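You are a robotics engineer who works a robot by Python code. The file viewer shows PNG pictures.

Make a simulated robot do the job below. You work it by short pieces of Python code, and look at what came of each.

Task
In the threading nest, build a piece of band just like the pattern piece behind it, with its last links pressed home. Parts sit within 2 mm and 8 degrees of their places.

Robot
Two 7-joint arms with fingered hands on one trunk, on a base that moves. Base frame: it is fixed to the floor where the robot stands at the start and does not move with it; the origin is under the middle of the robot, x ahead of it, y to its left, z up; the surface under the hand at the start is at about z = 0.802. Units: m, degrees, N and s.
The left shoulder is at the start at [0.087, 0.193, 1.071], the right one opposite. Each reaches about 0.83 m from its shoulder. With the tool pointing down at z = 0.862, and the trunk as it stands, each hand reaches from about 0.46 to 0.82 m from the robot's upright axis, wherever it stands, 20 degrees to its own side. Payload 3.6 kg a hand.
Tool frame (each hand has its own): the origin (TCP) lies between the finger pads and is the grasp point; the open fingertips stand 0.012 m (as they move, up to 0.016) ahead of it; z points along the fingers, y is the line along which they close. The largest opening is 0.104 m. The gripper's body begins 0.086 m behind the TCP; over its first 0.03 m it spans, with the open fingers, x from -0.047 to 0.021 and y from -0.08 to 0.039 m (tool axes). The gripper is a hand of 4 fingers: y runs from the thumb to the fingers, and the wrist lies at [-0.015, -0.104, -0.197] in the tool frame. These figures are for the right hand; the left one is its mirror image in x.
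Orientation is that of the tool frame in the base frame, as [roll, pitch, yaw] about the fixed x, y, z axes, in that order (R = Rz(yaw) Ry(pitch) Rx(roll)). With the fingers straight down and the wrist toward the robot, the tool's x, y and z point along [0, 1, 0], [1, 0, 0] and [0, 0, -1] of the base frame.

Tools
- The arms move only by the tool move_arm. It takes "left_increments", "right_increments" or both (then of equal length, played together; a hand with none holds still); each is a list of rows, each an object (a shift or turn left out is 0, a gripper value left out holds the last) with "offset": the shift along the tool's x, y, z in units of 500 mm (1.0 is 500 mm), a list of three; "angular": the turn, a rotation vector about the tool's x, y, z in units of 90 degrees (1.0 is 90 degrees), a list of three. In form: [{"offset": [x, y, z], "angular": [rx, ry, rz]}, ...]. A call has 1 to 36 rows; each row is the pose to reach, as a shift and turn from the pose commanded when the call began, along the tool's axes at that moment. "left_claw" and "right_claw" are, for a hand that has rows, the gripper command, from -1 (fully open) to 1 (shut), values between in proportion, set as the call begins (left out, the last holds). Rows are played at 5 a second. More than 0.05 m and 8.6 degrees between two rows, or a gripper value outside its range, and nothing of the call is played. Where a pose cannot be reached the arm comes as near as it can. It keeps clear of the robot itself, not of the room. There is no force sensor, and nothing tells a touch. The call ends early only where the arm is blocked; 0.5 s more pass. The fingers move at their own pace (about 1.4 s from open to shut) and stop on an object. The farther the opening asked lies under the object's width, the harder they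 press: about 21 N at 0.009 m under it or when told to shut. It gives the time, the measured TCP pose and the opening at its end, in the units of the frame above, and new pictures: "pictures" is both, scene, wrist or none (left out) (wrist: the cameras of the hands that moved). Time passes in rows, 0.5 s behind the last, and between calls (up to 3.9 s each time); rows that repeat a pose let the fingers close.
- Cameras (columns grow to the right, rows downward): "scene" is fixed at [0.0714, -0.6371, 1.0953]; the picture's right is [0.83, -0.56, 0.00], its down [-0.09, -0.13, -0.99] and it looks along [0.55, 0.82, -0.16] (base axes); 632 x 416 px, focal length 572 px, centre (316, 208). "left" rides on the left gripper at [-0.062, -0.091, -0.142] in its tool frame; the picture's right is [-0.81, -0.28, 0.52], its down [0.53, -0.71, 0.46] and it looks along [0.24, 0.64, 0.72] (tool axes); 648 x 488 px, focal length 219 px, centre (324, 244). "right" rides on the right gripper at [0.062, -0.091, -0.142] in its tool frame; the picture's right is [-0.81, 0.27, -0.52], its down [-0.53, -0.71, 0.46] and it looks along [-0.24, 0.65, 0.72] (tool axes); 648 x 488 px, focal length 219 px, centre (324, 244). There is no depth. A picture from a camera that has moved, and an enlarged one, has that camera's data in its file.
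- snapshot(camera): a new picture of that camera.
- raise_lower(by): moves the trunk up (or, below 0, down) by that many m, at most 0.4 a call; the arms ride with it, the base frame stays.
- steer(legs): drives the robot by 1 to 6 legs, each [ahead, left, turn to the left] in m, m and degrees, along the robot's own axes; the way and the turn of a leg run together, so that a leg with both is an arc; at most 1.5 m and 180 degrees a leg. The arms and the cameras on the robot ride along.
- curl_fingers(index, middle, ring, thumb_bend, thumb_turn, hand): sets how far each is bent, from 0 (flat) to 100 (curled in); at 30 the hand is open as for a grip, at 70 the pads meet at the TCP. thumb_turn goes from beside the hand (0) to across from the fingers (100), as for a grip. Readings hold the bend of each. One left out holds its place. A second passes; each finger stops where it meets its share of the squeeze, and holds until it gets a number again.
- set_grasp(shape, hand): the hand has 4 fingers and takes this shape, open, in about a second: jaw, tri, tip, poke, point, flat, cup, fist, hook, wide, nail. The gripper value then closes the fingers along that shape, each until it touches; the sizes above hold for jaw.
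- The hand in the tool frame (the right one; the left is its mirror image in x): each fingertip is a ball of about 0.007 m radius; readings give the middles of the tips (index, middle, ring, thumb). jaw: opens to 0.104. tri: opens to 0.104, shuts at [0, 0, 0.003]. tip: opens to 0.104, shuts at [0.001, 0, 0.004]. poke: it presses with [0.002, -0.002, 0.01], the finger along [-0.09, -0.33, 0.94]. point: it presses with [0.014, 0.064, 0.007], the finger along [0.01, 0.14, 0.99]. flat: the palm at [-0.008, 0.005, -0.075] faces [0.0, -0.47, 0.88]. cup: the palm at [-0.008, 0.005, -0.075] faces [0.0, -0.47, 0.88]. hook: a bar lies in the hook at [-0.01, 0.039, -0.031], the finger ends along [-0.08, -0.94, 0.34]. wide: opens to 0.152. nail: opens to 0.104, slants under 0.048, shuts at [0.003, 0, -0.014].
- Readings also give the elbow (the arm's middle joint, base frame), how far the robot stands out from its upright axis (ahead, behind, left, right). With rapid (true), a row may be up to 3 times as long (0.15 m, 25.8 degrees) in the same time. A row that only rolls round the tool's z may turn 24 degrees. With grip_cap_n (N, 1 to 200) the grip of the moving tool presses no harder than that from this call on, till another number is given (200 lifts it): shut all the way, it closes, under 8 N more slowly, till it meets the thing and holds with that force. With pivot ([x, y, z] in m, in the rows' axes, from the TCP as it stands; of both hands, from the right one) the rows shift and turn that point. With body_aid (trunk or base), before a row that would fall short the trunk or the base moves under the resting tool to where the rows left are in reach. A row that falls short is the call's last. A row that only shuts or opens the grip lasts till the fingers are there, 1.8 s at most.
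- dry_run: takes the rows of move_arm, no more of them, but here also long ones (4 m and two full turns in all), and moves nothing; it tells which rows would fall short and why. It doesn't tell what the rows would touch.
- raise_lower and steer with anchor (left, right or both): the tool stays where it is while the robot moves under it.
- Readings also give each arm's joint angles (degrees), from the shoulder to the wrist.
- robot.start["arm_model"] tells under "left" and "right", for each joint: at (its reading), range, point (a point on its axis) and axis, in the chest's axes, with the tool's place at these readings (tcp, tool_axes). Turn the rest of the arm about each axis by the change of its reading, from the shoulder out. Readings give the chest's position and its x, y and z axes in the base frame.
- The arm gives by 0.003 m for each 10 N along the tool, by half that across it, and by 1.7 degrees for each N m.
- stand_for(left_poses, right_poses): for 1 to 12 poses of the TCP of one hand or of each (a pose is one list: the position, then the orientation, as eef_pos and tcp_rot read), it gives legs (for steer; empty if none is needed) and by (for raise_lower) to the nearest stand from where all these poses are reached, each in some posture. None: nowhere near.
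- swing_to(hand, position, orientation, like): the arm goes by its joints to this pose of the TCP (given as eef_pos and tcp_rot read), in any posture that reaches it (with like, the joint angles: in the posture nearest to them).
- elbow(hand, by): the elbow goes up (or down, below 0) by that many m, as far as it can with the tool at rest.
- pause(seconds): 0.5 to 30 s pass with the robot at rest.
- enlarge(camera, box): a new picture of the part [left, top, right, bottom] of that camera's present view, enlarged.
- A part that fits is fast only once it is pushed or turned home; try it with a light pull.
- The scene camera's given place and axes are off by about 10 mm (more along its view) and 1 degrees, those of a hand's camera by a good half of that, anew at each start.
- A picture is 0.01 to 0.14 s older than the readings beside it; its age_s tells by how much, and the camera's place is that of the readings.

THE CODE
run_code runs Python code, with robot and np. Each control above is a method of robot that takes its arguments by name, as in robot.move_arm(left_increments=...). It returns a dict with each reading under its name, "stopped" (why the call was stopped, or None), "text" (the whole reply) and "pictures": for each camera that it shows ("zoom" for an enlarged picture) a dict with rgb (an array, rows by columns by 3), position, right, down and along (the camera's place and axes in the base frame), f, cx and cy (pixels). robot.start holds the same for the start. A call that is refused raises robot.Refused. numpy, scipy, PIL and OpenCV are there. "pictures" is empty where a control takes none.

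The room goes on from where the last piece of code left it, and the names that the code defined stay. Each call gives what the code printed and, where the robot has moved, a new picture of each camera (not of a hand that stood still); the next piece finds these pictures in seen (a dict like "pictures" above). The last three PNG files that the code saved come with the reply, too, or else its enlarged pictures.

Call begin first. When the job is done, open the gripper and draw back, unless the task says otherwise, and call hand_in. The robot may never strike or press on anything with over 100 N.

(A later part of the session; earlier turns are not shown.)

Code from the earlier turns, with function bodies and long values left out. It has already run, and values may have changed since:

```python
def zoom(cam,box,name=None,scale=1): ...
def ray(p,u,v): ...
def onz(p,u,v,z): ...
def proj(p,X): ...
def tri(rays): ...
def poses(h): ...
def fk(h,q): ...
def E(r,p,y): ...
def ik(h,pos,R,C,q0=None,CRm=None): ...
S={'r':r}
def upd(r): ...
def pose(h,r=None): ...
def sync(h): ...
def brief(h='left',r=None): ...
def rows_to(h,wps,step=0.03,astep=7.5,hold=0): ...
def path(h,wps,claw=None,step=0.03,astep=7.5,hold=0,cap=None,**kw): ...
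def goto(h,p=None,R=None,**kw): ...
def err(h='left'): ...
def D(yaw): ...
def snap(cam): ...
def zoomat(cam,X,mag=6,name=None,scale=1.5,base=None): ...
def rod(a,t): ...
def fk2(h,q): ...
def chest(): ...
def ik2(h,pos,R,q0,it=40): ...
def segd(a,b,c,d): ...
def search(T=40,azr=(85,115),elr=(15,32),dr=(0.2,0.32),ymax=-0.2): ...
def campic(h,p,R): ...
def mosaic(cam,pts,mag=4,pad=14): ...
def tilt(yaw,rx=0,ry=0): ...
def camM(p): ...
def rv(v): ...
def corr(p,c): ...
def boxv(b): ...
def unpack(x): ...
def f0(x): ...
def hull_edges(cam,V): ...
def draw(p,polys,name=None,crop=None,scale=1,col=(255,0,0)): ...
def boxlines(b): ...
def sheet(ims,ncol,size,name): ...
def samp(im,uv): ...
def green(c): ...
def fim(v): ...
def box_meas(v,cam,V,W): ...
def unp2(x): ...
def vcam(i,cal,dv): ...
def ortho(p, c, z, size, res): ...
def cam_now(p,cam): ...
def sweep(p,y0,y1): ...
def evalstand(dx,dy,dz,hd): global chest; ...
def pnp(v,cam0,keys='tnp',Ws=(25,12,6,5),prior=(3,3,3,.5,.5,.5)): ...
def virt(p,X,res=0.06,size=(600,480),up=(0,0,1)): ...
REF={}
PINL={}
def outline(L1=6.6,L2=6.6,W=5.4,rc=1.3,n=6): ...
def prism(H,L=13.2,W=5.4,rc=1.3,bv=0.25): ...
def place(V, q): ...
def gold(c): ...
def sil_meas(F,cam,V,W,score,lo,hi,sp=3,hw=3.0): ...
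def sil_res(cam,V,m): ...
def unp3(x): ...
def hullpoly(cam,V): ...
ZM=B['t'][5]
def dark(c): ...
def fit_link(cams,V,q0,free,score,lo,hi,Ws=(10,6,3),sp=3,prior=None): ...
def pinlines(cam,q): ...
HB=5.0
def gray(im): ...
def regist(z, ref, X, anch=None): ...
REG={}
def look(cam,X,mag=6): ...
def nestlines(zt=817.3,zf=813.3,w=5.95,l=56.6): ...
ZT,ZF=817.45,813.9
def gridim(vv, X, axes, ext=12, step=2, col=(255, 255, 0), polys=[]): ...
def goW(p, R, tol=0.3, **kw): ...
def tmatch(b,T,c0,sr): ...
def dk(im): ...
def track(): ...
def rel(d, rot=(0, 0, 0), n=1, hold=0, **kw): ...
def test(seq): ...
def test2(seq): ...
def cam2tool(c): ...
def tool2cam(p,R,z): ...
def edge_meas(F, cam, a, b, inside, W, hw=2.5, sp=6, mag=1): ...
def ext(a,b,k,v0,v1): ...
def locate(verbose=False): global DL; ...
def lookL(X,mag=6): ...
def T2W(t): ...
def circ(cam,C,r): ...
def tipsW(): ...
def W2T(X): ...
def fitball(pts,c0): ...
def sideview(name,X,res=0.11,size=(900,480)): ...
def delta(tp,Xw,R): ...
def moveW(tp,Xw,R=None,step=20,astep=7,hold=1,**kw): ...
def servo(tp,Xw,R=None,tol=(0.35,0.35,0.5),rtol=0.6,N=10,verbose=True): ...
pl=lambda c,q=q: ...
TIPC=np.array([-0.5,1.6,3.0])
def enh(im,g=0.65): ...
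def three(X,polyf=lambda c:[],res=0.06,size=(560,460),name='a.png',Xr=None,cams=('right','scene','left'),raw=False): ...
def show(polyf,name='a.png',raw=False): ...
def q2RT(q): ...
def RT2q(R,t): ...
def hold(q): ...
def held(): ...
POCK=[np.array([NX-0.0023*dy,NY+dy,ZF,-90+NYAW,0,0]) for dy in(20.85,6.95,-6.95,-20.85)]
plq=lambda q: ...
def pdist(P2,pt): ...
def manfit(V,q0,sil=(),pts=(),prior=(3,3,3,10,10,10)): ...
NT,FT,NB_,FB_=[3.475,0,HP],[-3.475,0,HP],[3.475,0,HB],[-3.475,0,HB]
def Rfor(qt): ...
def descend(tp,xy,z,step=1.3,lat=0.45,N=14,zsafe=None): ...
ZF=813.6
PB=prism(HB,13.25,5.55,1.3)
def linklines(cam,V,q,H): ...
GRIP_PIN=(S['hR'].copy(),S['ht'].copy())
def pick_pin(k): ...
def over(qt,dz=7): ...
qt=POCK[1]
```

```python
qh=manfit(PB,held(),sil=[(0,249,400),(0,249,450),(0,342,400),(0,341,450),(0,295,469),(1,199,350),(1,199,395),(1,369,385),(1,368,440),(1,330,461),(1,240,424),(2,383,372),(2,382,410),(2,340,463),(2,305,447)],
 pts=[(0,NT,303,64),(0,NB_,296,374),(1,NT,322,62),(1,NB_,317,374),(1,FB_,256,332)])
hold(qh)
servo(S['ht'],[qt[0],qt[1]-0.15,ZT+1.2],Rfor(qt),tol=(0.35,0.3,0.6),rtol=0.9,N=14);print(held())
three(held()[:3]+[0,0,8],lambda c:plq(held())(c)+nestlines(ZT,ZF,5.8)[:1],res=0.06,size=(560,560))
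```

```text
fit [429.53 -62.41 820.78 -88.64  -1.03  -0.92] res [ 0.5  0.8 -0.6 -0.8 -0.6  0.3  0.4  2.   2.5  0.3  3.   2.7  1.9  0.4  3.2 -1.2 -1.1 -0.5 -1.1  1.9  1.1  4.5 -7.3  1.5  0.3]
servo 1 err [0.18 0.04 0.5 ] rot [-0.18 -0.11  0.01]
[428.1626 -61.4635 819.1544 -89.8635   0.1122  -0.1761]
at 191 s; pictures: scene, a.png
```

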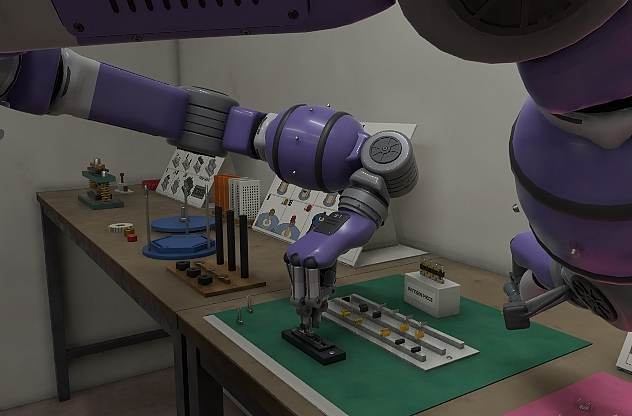

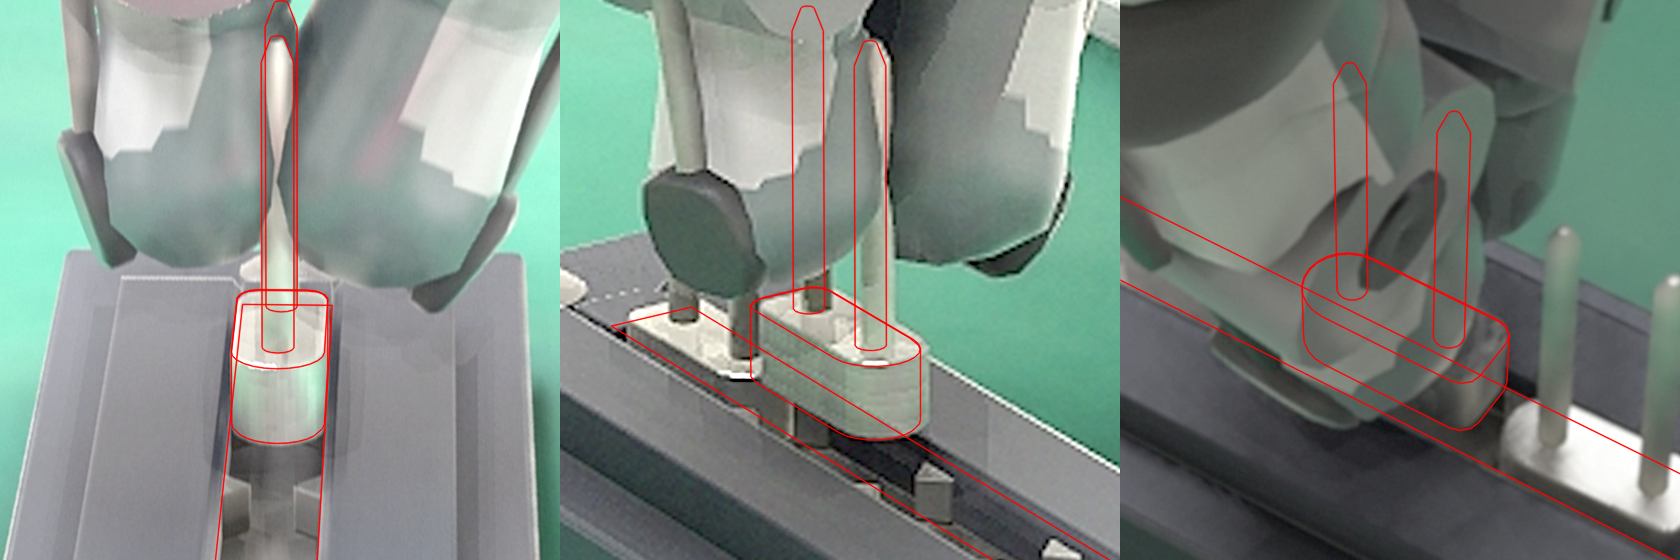

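```python
locate(True);print(held())
upd(robot.pause(seconds=1));locate(True);print(held())
three(held()[:3]+[0,0,8],lambda c:plq(held())(c)+plq(POCK[0])(c)+nestlines(ZT,ZF,5.8)[:1],res=0.06,size=(560,560));print(REG,regist(S['zs'][1],REF['scene'],None),[z['age_s'] for z in S['zs']])
```

```text
locate [429.58 -62.26 838.53] DL [ 3.38 -0.76  0.23] drot [-0.11  0.54  0.05] 257 0.45 sd [0.02 0.07 0.04]
[428.1626 -61.4626 819.1575 -89.8638   0.1113  -0.1761]
locate [429.58 -62.18 838.58] DL [ 3.38 -0.68  0.18] drot [-0.12  0.47  0.01] 251 0.43 sd [0.02 0.07 0.04]
[428.1519 -61.3921 819.2014 -89.9033   0.0853  -0.1907]
{'right': (array([-0.7483, -0.3713]), 8, 9)} (array([0.0359, 0.3659]), 26, 28) [0.021, 0.107, 0.045]
at 192 s; pictures: scene, a.png
```

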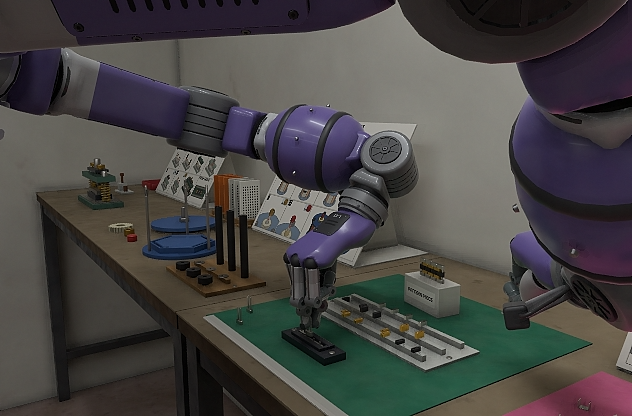

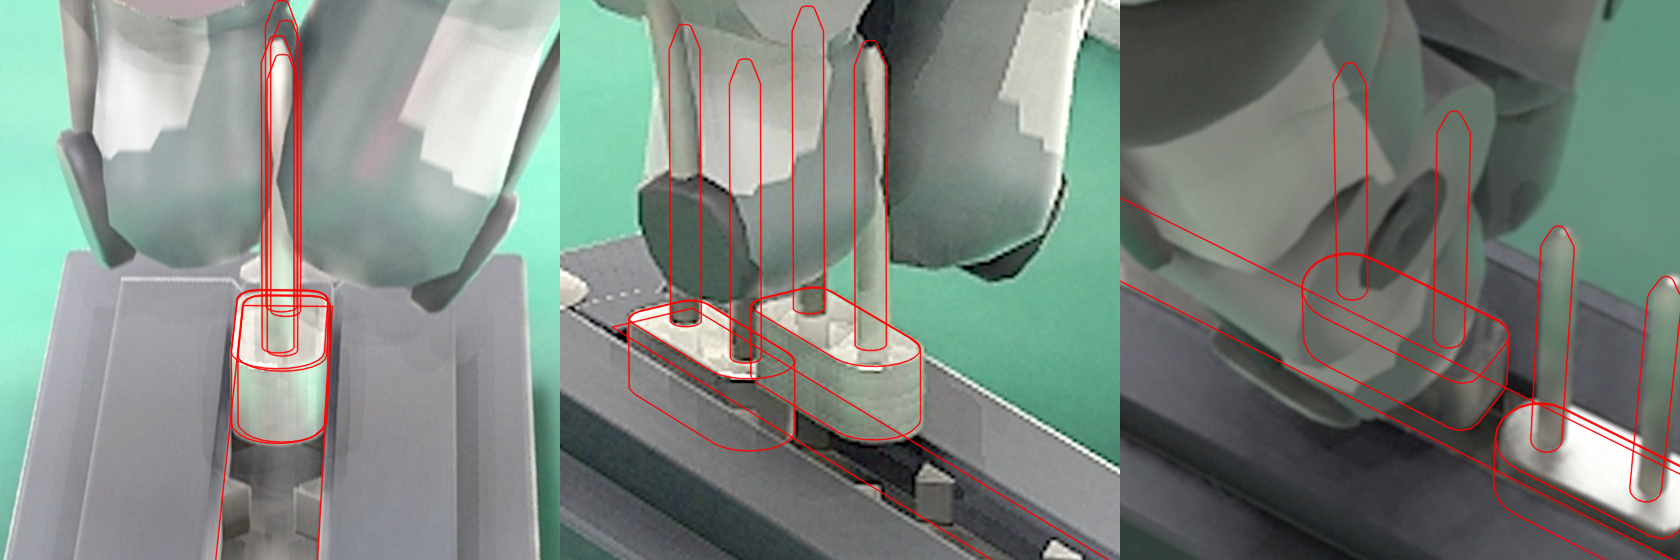

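```python
HOLD=4
def servo(tp,Xw,R=None,tol=(0.35,0.35,0.5),rtol=0.9,N=12,verbose=True):
    for k in range(N+1):
        e=np.array(Xw,float)-T2W(tp);rot=delta(tp,Xw,R)[1]
        if (np.all(np.abs(e)<tol) and np.linalg.norm(rot)<rtol) or k==N:break
        if np.linalg.norm(rot)>=rtol: moveW(tp,Xw,R,hold=HOLD)
        else: rel(e*(1 if np.linalg.norm(e)>1.5 else 0.8),n=int(max(1,np.ceil(np.linalg.norm(e)/10))),hold=HOLD);locate()
    if verbose:print('servo',k,'err',np.round(-e,2),'rot',np.round(-rot,2))
    return e
def descend(tp,xy,z,step=1.3,lat=0.45,N=14):
    for k in range(N):
        P_=T2W(tp);e=np.array(xy)-P_[:2];dz=z-P_[2]
        ok=np.all(np.abs(e)<lat)
        if dz>-0.35 and ok:break
        d=np.r_[e*(0 if np.all(np.abs(e)<0.25) else 0.8),max(dz,-step) if ok else 0]
        if ok and abs(d[2])<0.6:d[2]=-0.6
        rel(d,hold=HOLD);locate();print(np.round(d,2),'->',np.round(T2W(tp)-np.r_[xy,z],2))
descend(S['ht'],qt[:2]-[0,0.1],ZF+0.7,N=12,lat=np.array([0.45,0.35]))
three(held()[:3]+[0,0,8],lambda c:plq(held())(c),res=0.06,size=(560,560))
```

```text
[-0.  -0.  -1.3] -> [0.12 0.03 2.86]
[-0.  -0.  -1.3] -> [-0.4  -0.78  2.07]
[0.32 0.63 0.  ] -> [-0.61  0.71  1.36]
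[ 0.49 -0.57  0.  ] -> [0.14 0.02 1.6 ]
[-0.  -0.  -1.3] -> [ 0.77 -0.26  0.82]
[-0.62  0.21  0.  ] -> [ 0.79 -0.21 -0.2 ]
[-0.63  0.17  0.  ] -> [-0.46 -0.41  0.01]
[0.37 0.33 0.  ] -> [-0.45 -0.44  0.02]
[0.36 0.36 0.  ] -> [ 0.15  0.47 -0.65]
[-0.12 -0.38  0.  ] -> [ 0.24  0.49 -0.44]
[-0.19 -0.39  0.  ] -> [-0.13 -0.22 -0.26]
at 205 s; pictures: scene, left, a.png
```

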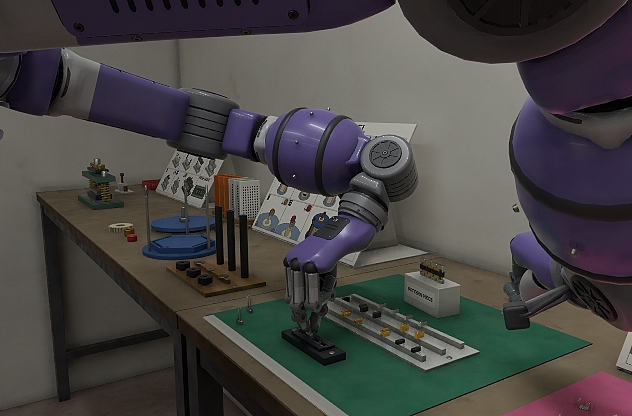

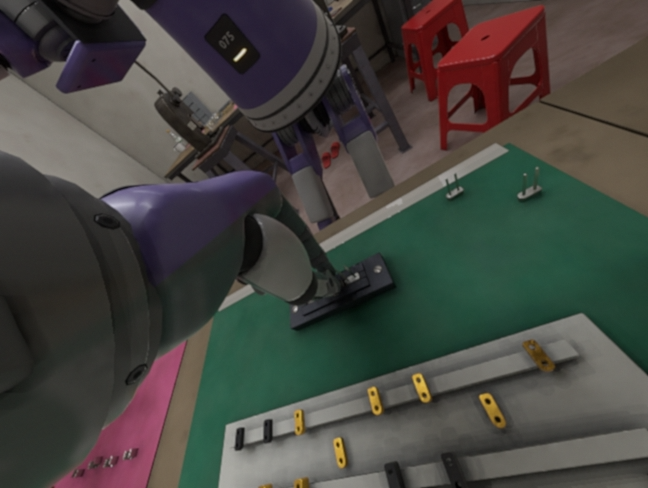

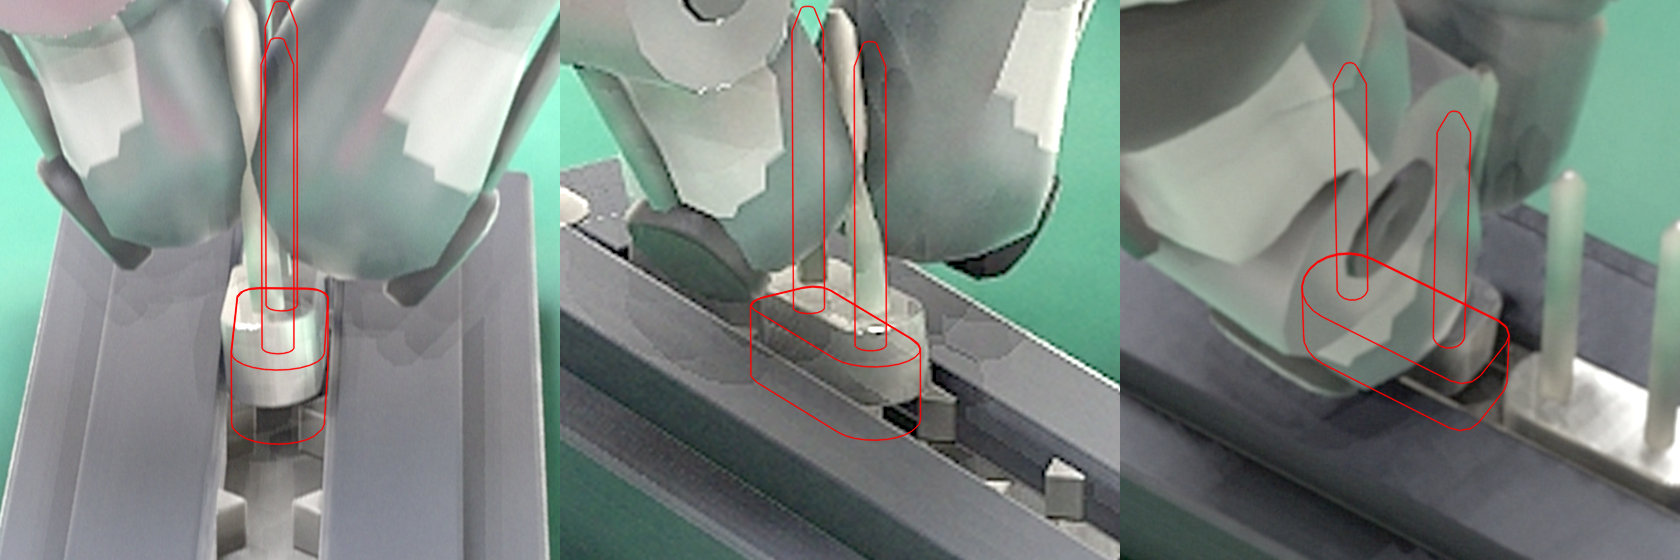

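```python
qh=manfit(PB,held(),sil=[(0,222,325),(0,230,385),(0,320,330),(0,324,385),(0,278,407),(1,198,300),(1,365,330),(1,370,375),(1,325,405),(2,383,305),(2,378,350),(2,345,388)],
 pts=[(0,NB_,268,315),(1,NT,278,9),(1,NB_,313,315),(1,FB_,252,282),(2,FT,365,63)])
hold(qh);print(qt)
three(qh[:3]+[0,0,2],lambda c:plq(qh)(c)+nestlines(816.7,ZF,5.8)[2:],res=0.04,size=(560,500),raw=True)
```

```text
fit [427.7  -62.92 816.49 -87.73   5.23  -3.81] res [-1.3  0.6  0.4 -0.8  0.8  7.7 -0.1  0.2  0.4 -2.  -5.4  0.7  1.4 -2.6 -2.   1.6 -0.6 -4.2 -5.  -0.5 -3.4  1.2]
[427.984 -61.35  813.6   -89.87    0.      0.   ]
at 205 s; pictures: a.png
```

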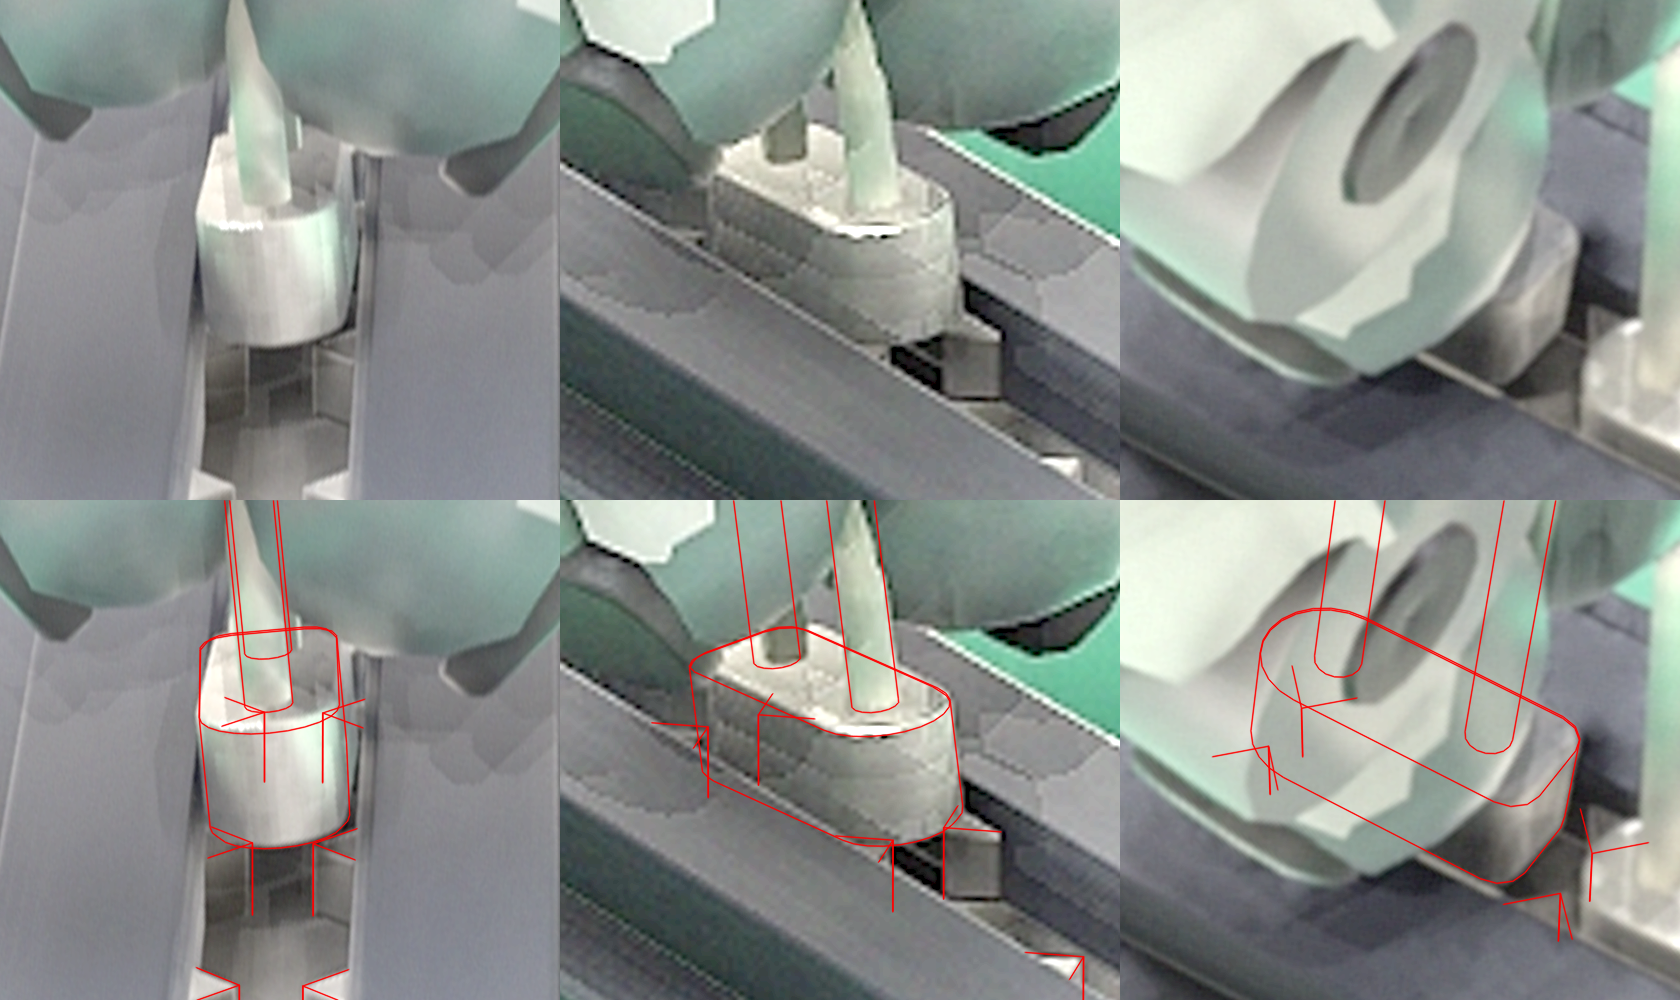

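```python
rel((0,0,5),n=3,hold=HOLD);locate(True);brief()
S['ht']=S['ht']+[0,0,1.0]
three(held()[:3]+[0,0,10],plq(held()),res=0.06,size=(560,560),raw=True)
```

```text
locate [428.02 -62.57 838.39] DL [3.92 1.43 1.79] drot [-0.11  0.47  0.02] 257 0.48 sd [0.03 0.07 0.04]
left t 206.1 pos [0.4241, -0.064, 0.8366] rot [174.7, 0.0, -84.8] w 0.0007 tips [-0.0013, 0.0066, 0.0031] [0.0007, -0.0052, 0.0035] stop None
at 206 s; pictures: scene, left, a.png
```

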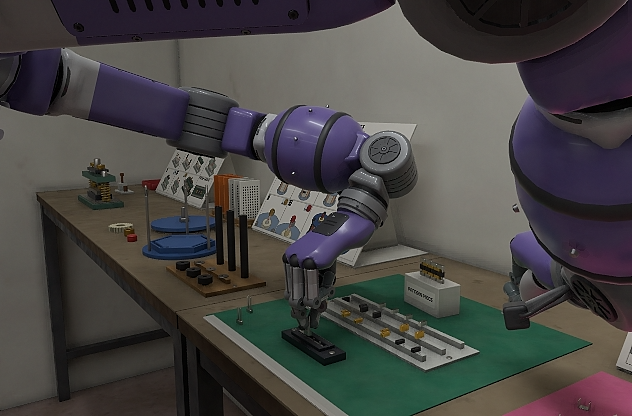

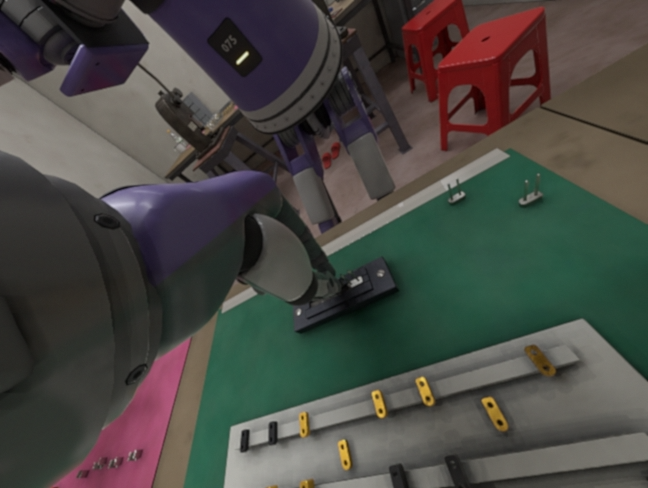

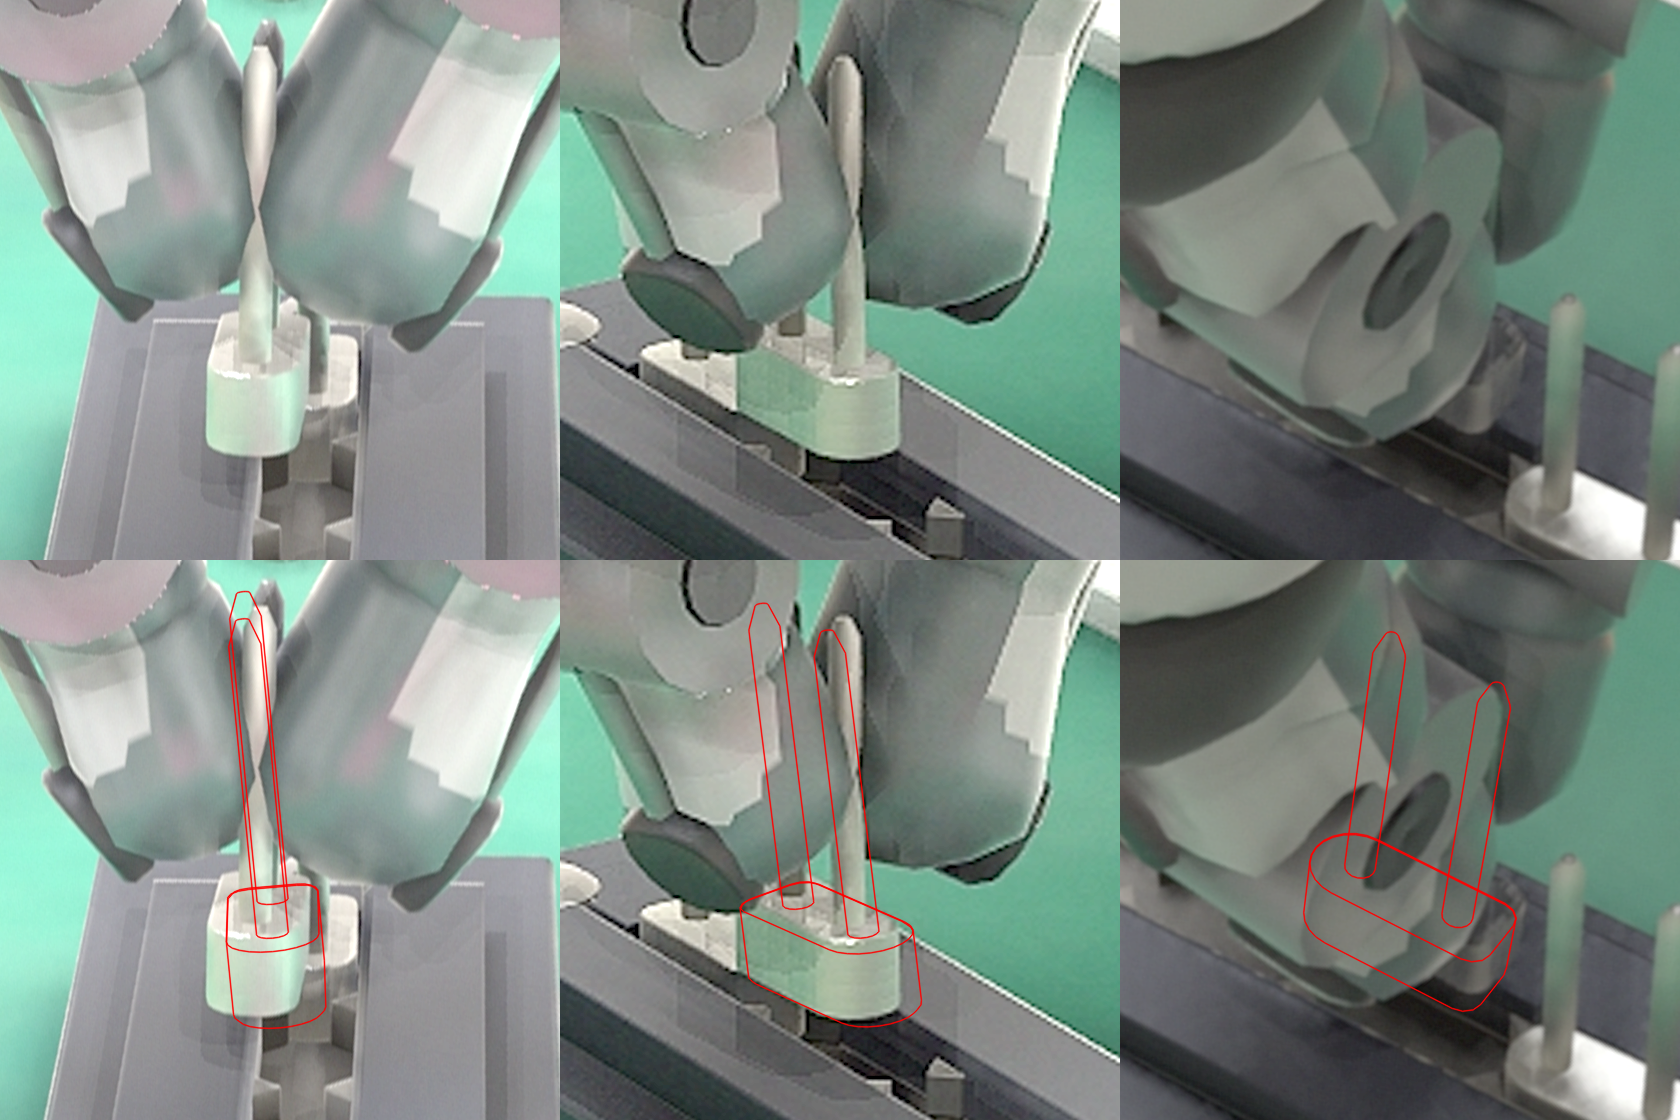

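```python
qh=manfit(PB,held(),sil=[(0,207,385),(0,206,435),(0,255,458),(0,308,335),(1,178,370),(1,178,400),(1,340,385),(1,339,435),(1,295,460),(1,220,428),(2,404,345),(2,398,390),(2,352,434),(2,318,420)],
 pts=[(0,NT,261,46),(0,FT,266,20),(0,NB_,255,360),(1,NT,286,56),(1,NB_,289,371),(1,FB_,231,332)])
hold(qh)
def hover(tp,xy,zlo,zhi,tol,N=25):
    zc=(zlo+zhi)/2
    for k in range(N):
        P_=T2W(tp);e=np.r_[np.array(xy)-P_[:2],zc-P_[2]]
        if np.all(np.abs(e[:2])<tol) and zlo<=P_[2]<=zhi:break
        d=e*(1 if np.linalg.norm(e)>1.5 else 0.8)
        rel(d,hold=HOLD);locate()
    print('hover',k,np.round(T2W(tp)-np.r_[xy,zlo],2));return k<N-1
servo(S['ht'],[qt[0],qt[1],ZT+2],Rfor(qt),tol=(0.8,0.8,0.8),rtol=0.7)
hover(S['ht'],qt[:2],817.2,818.0,np.array([0.35,0.25]))
three(held()[:3]+[0,0,8],lambda c:plq(held())(c),res=0.06,size=(560,560))
```

```text
fit [425.   -63.03 821.26 -91.82  -0.82  -2.87] res [-0.7 -1.  -1.3  2.5  4.3  3.8 -1.1  0.5 -1.3  2.8 -2.8 -1.9 -0.3 -0.2 -0.8  2.3  2.9 -0.5 -0.1  1.7 -1.   1.1  0.1 -6.9  0.  -0.1]
servo 3 err [ 0.24  0.03 -0.55] rot [ 0.33  0.26 -0.23]
hover 6 [-0.22  0.11  0.26]
at 216 s; pictures: scene, left, a.png
```

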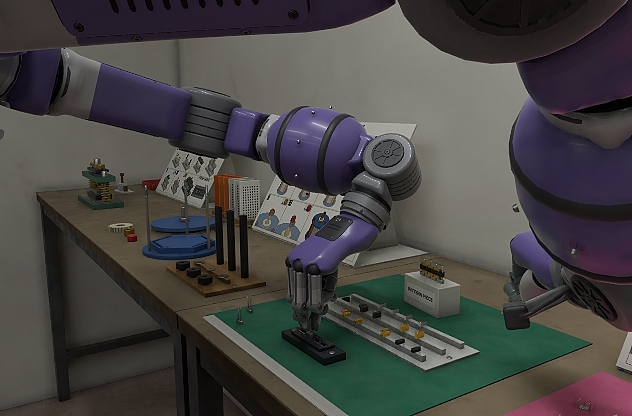

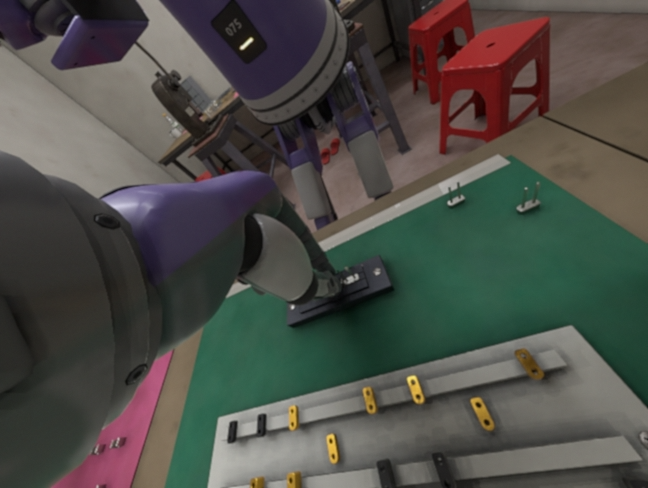

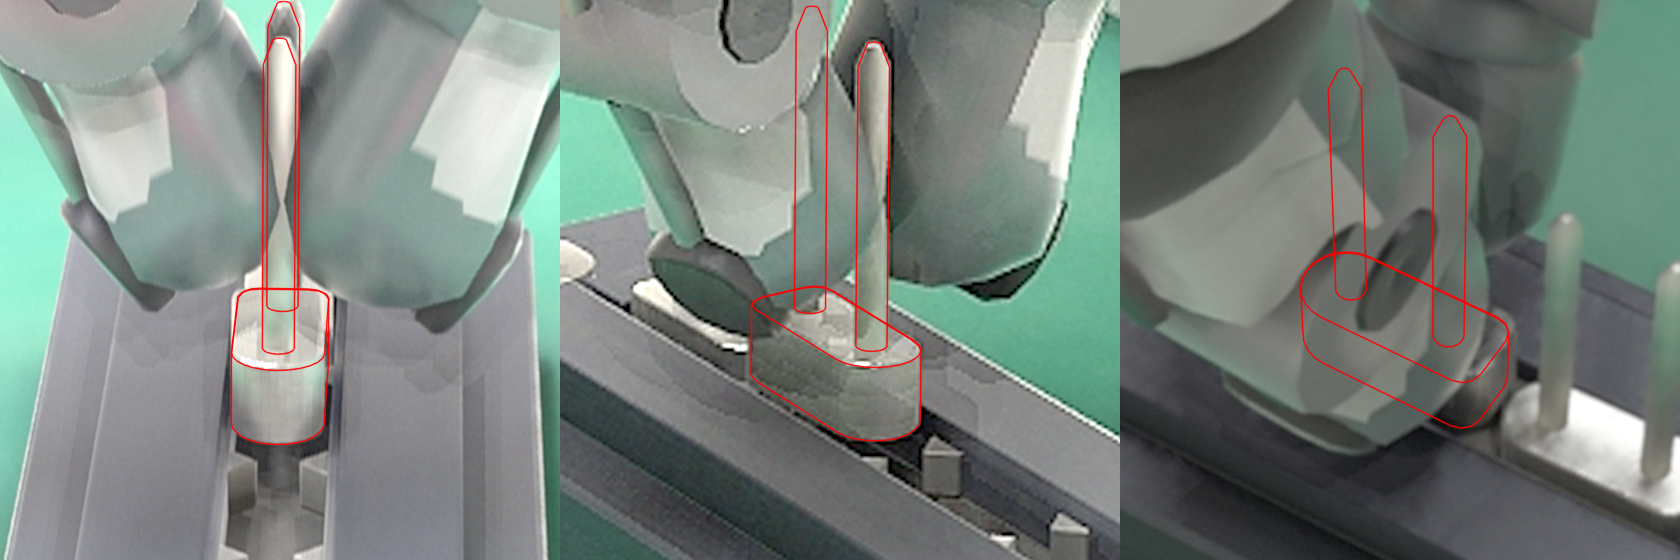

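```python
def step(d,tp=None,ref=None):
    rel(d,hold=HOLD);locate();print(np.round(d,2),'->',np.round(held()[:3]-qt[:3],2))
step((0,0,-1.6))
three(held()[:3]+[0,0,8],lambda c:plq(held())(c),res=0.06,size=(560,560))
```

```text
[ 0.   0.  -1.6] -> [-0.24  0.07  2.83]
at 217 s; pictures: scene, a.png
```

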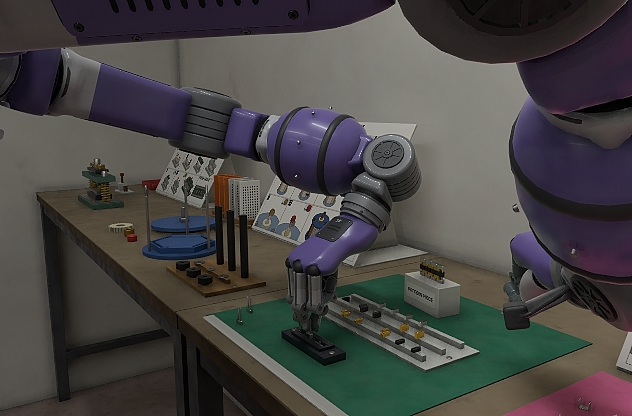

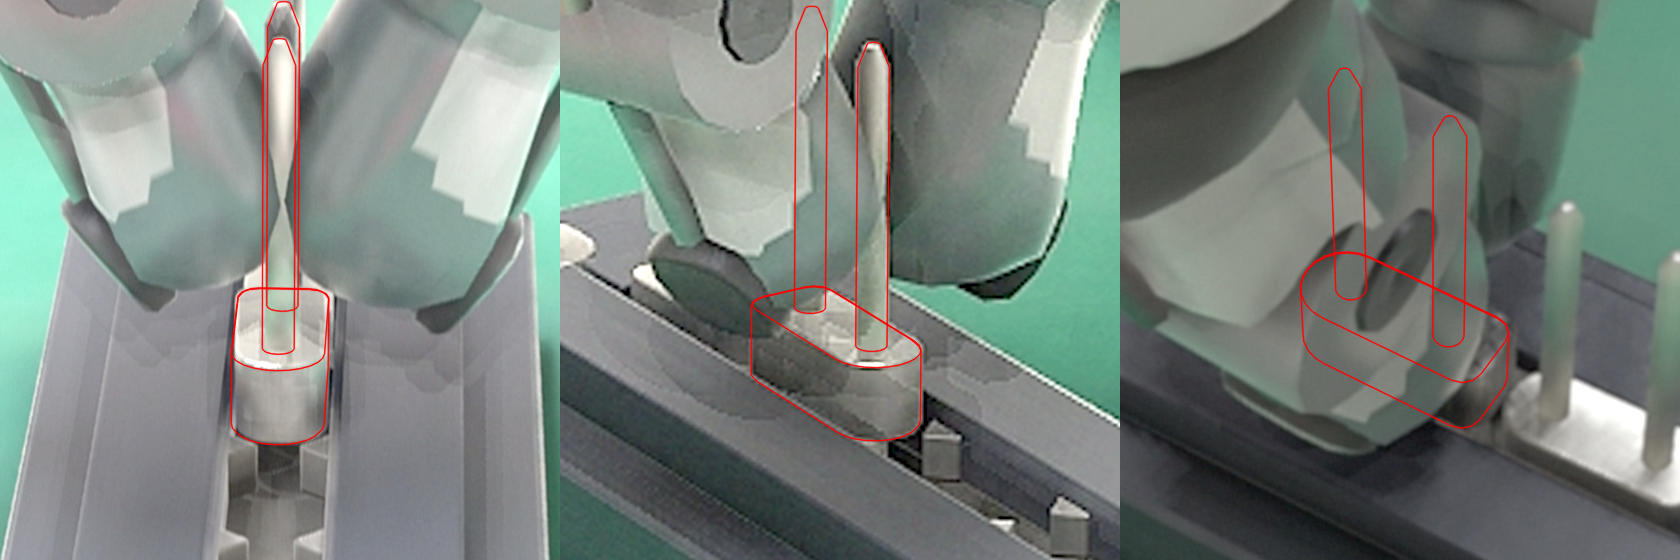

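```python
step((0,0,-1.1))
three(held()[:3]+[0,0,8],lambda c:plq(held())(c),res=0.06,size=(560,560))
```

```text
[ 0.   0.  -1.1] -> [-0.22  0.11  1.45]
at 218 s; pictures: scene, a.png
```

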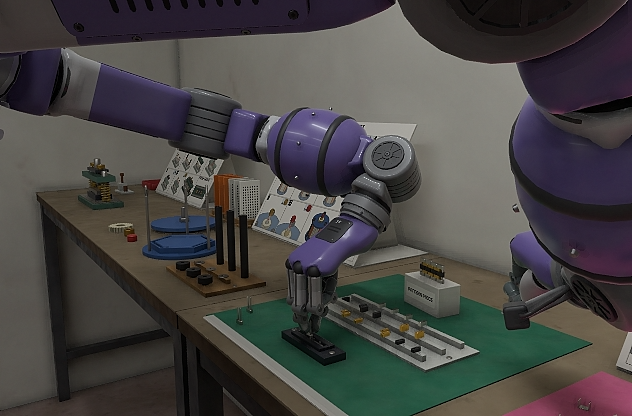

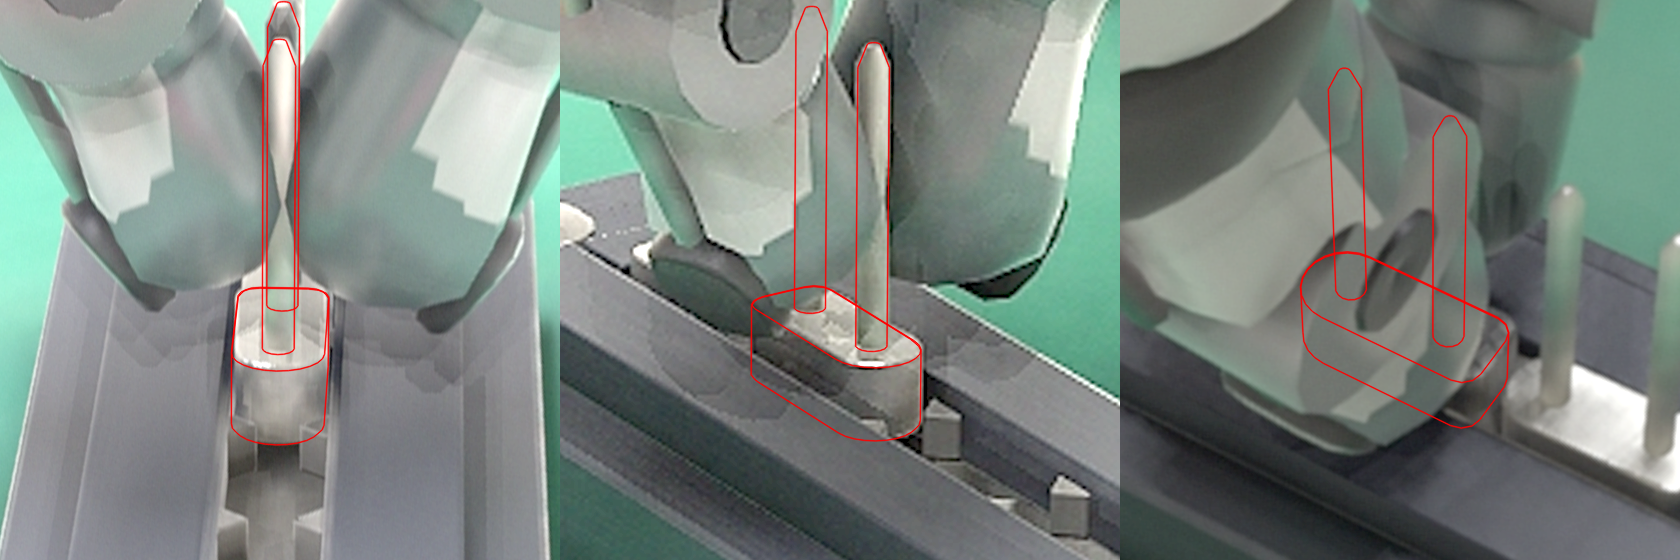

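```python
step((0,0,-1.0))
rel((0,0,0),claw=0.75,hold=5);rel((0,0,32),n=5,hold=HOLD);locate()
three(qt[:3]+[0,5,10],lambda c:plq(qt)(c),res=0.06,size=(560,560),name='b.png')
pick_pin(2);qt=POCK[2];over(qt);upd(robot.pause(seconds=0.7));locate()
three(held()[:3]+[0,0,10],plq(held()),res=0.06,size=(560,560),raw=True)
```

```text
[ 0.  0. -1.] -> [-0.24  0.08  0.42]
servo 2 err [ 0.34 -0.23  0.42] rot [0.14 0.37 0.11]
servo 8 err [-0.15  0.35 -0.02] rot [-0.02  0.02  0.12]
left t 241.1 pos [0.3881, 0.0585, 0.8217] rot [174.0, -0.9, -75.4] w 0.0 tips [-0.0012, 0.0062, 0.0041] [-0.0004, -0.005, 0.0031] stop None
servo 1 err [ 0.35  0.93 -0.1 ] rot [-0.11 -0.08  0.02]
[427.2701 -75.3337 819.6943 -89.8598   0.08    -0.0562]
at 248 s; pictures: scene, left, b.png, a.png
```

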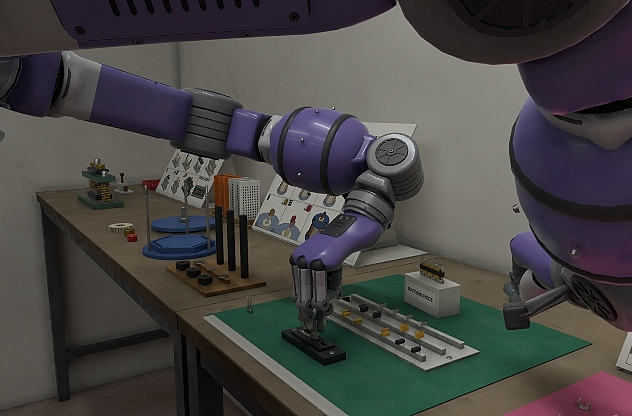

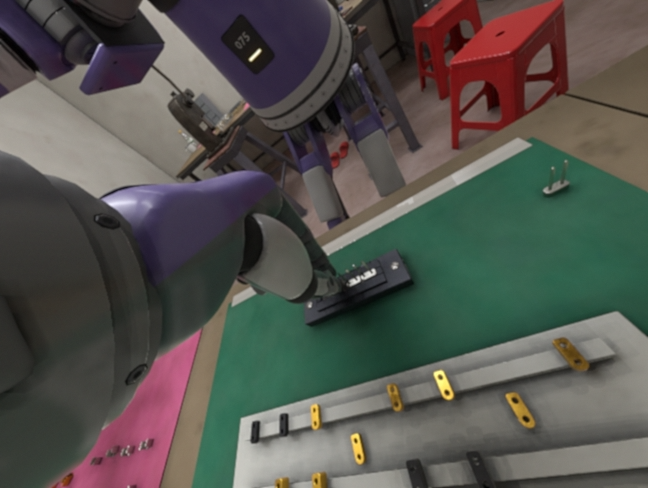

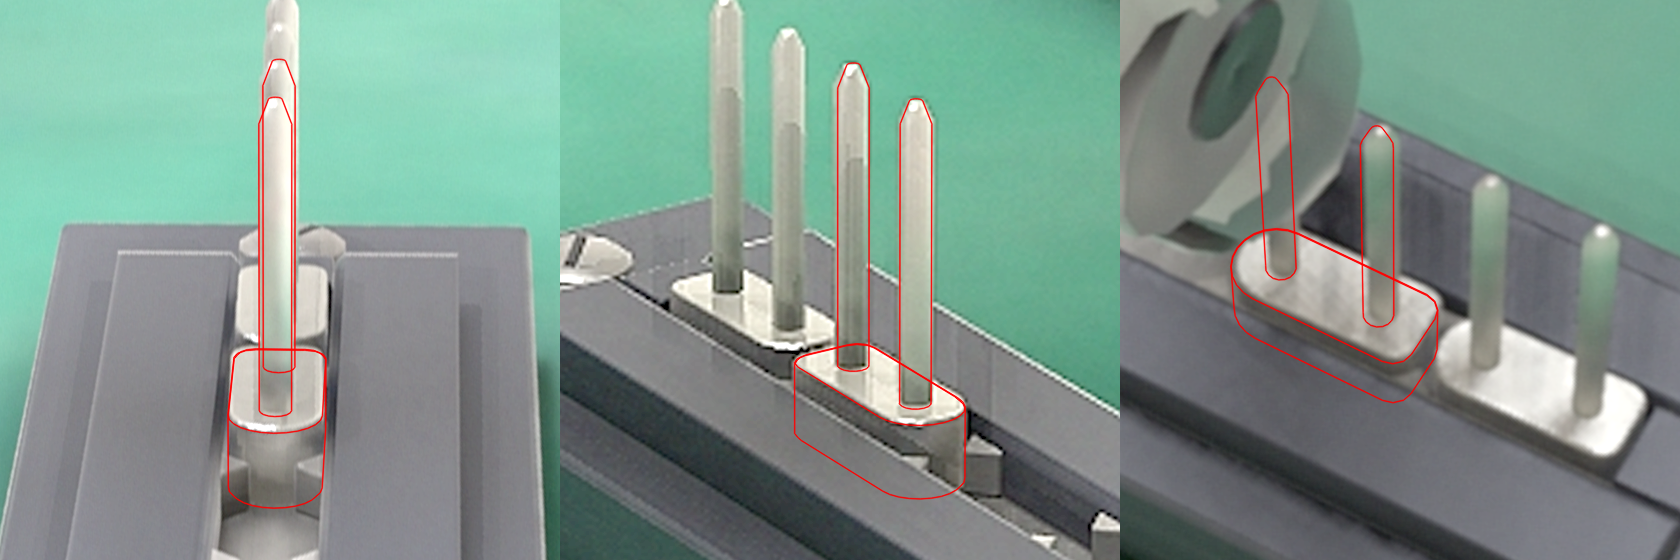

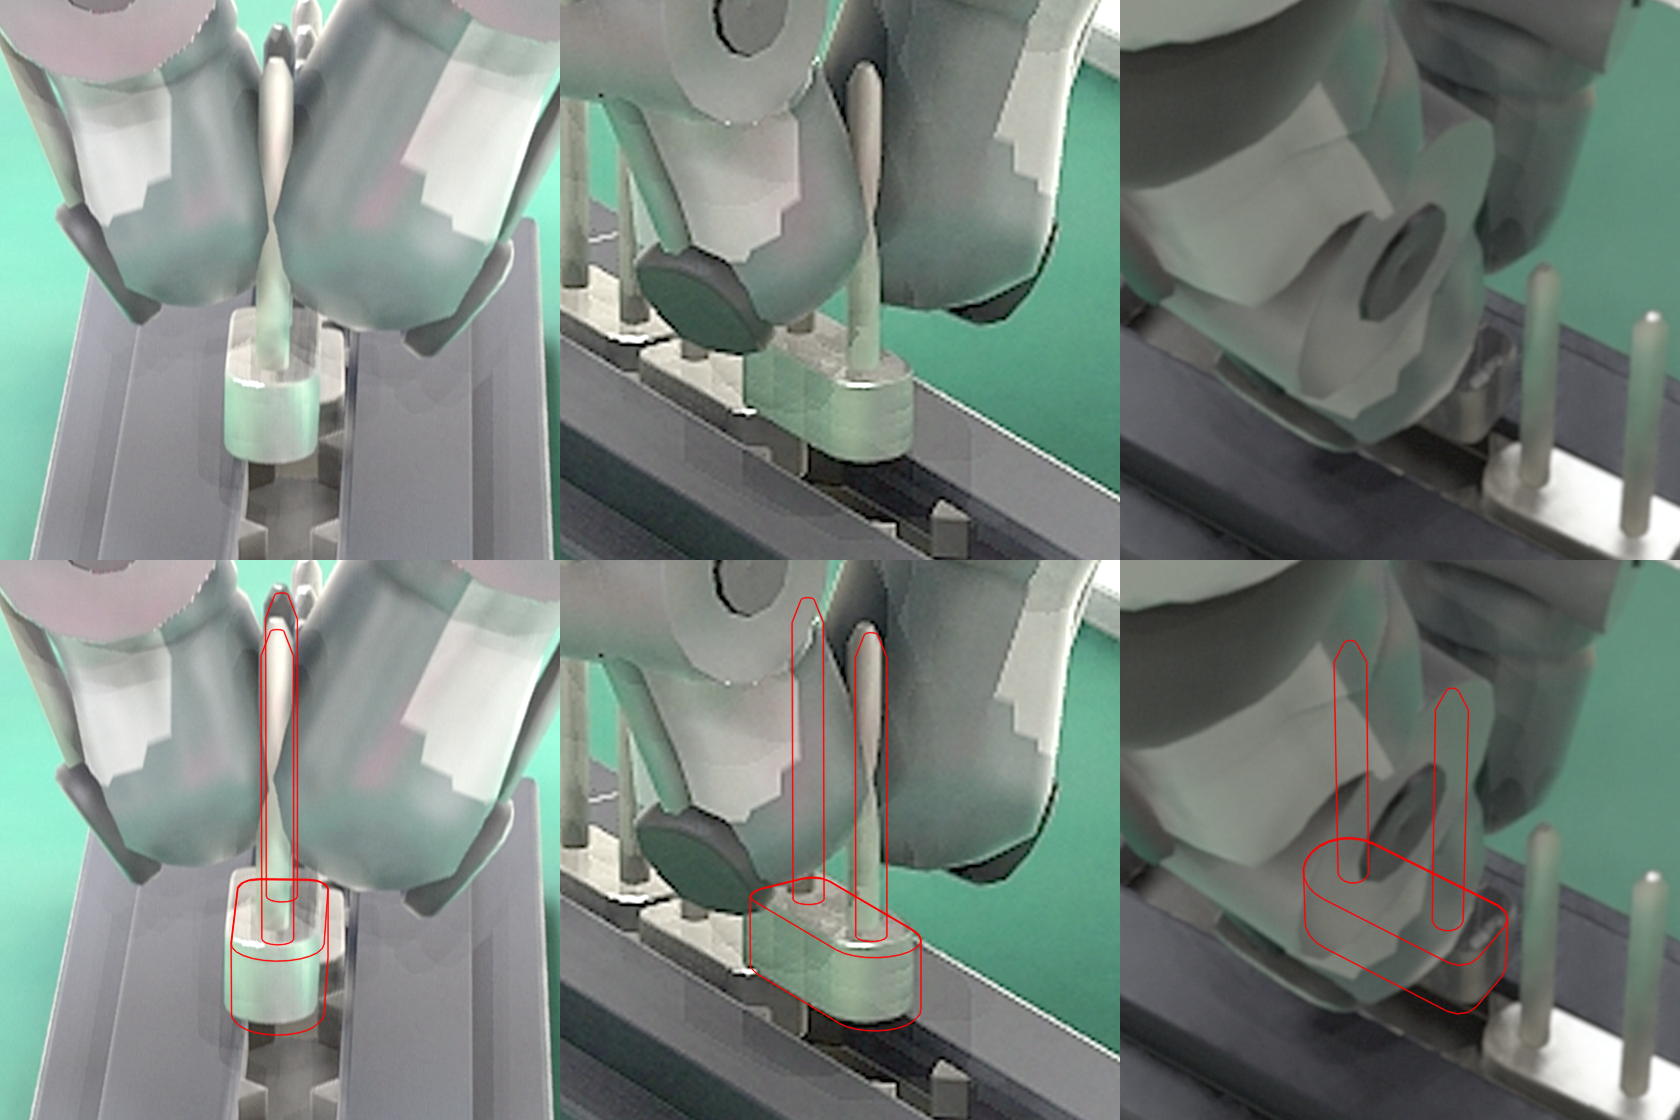

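```python
qh=manfit(PB,held(),sil=[(0,224,390),(0,224,440),(0,270,464),(0,319,390),(0,319,440),(1,185,370),(1,185,400),(1,353,385),(1,353,435),(1,305,462),(1,230,431),(2,395,345),(2,388,405),(2,345,444),(2,310,428)],
 pts=[(0,NT,276,57),(0,FT,277,24),(0,NB_,272,367),(1,NT,305,62),(1,NB_,302,369),(1,FB_,241,326)])
hold(qh)
def insert(xy,zent,tol=(0.35,0.25),jump=(0.6,0.45),tries=6,depth=0.7):
    tp=S['ht']
    for t in range(tries):
        hover(tp,xy,zent+0.5,zent+1.5,np.array(tol))
        while True:
            z=T2W(tp)[2];rel((0,0,-np.clip(z-(zent-depth-0.3),0.7,1.6)),hold=HOLD);locate();e=T2W(tp)-np.r_[xy,zent];print('  down',np.round(e,2))
            if np.any(np.abs(e[:2])>jump):
                if e[2]<0.4: rel((0,0,1.2-e[2]),hold=HOLD);locate()
                break
            if e[2]<-depth:return True
    return False
servo(S['ht'],[qt[0],qt[1],ZT+2],Rfor(qt),tol=(0.8,0.8,0.8),rtol=0.7)
print(insert(qt[:2],816.5))
three(held()[:3]+[0,0,8],lambda c:plq(held())(c),res=0.06,size=(560,560))
```

```text
fit [426.69 -75.18 820.53 -89.4   -0.61  -0.63] res [-0.4 -0.  -1.   0.5 -2.2  3.2  1.5  0.6  0.3 -1.5 -1.5 -1.9  1.  -0.3  0.5 -1.3  1.6  1.  -0.7 -0.7  0.   0.2  1.1  2.  -3.6 -0.5  3.8]
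servo 2 err [0.13 0.51 0.77] rot [-0.03  0.15 -0.28]
hover 17 [0.02 0.21 0.29]
  down [ 0.03 -0.66 -0.76]
hover 24 [ 0.52 -0.07  0.19]
  down [ 0.43 -0.04 -0.13]
  down [ 0.32 -0.24 -0.65]
  down [ 0.07 -0.62 -1.64]
hover 5 [ 0.34 -0.08  0.2 ]
  down [ 0.73  0.59 -0.44]
hover 3 [-0.04  0.22  0.13]
  down [-0.81  0.65 -0.99]
hover 2 [0.11 0.22 0.87]
  down [-0.48 -0.67 -0.66]
hover 3 [-0.19 -0.25  0.74]
  down [-0.24 -0.3  -0.68]
  down [-0.45  0.89 -1.09]
False
at 327 s; pictures: scene, left, a.png
```

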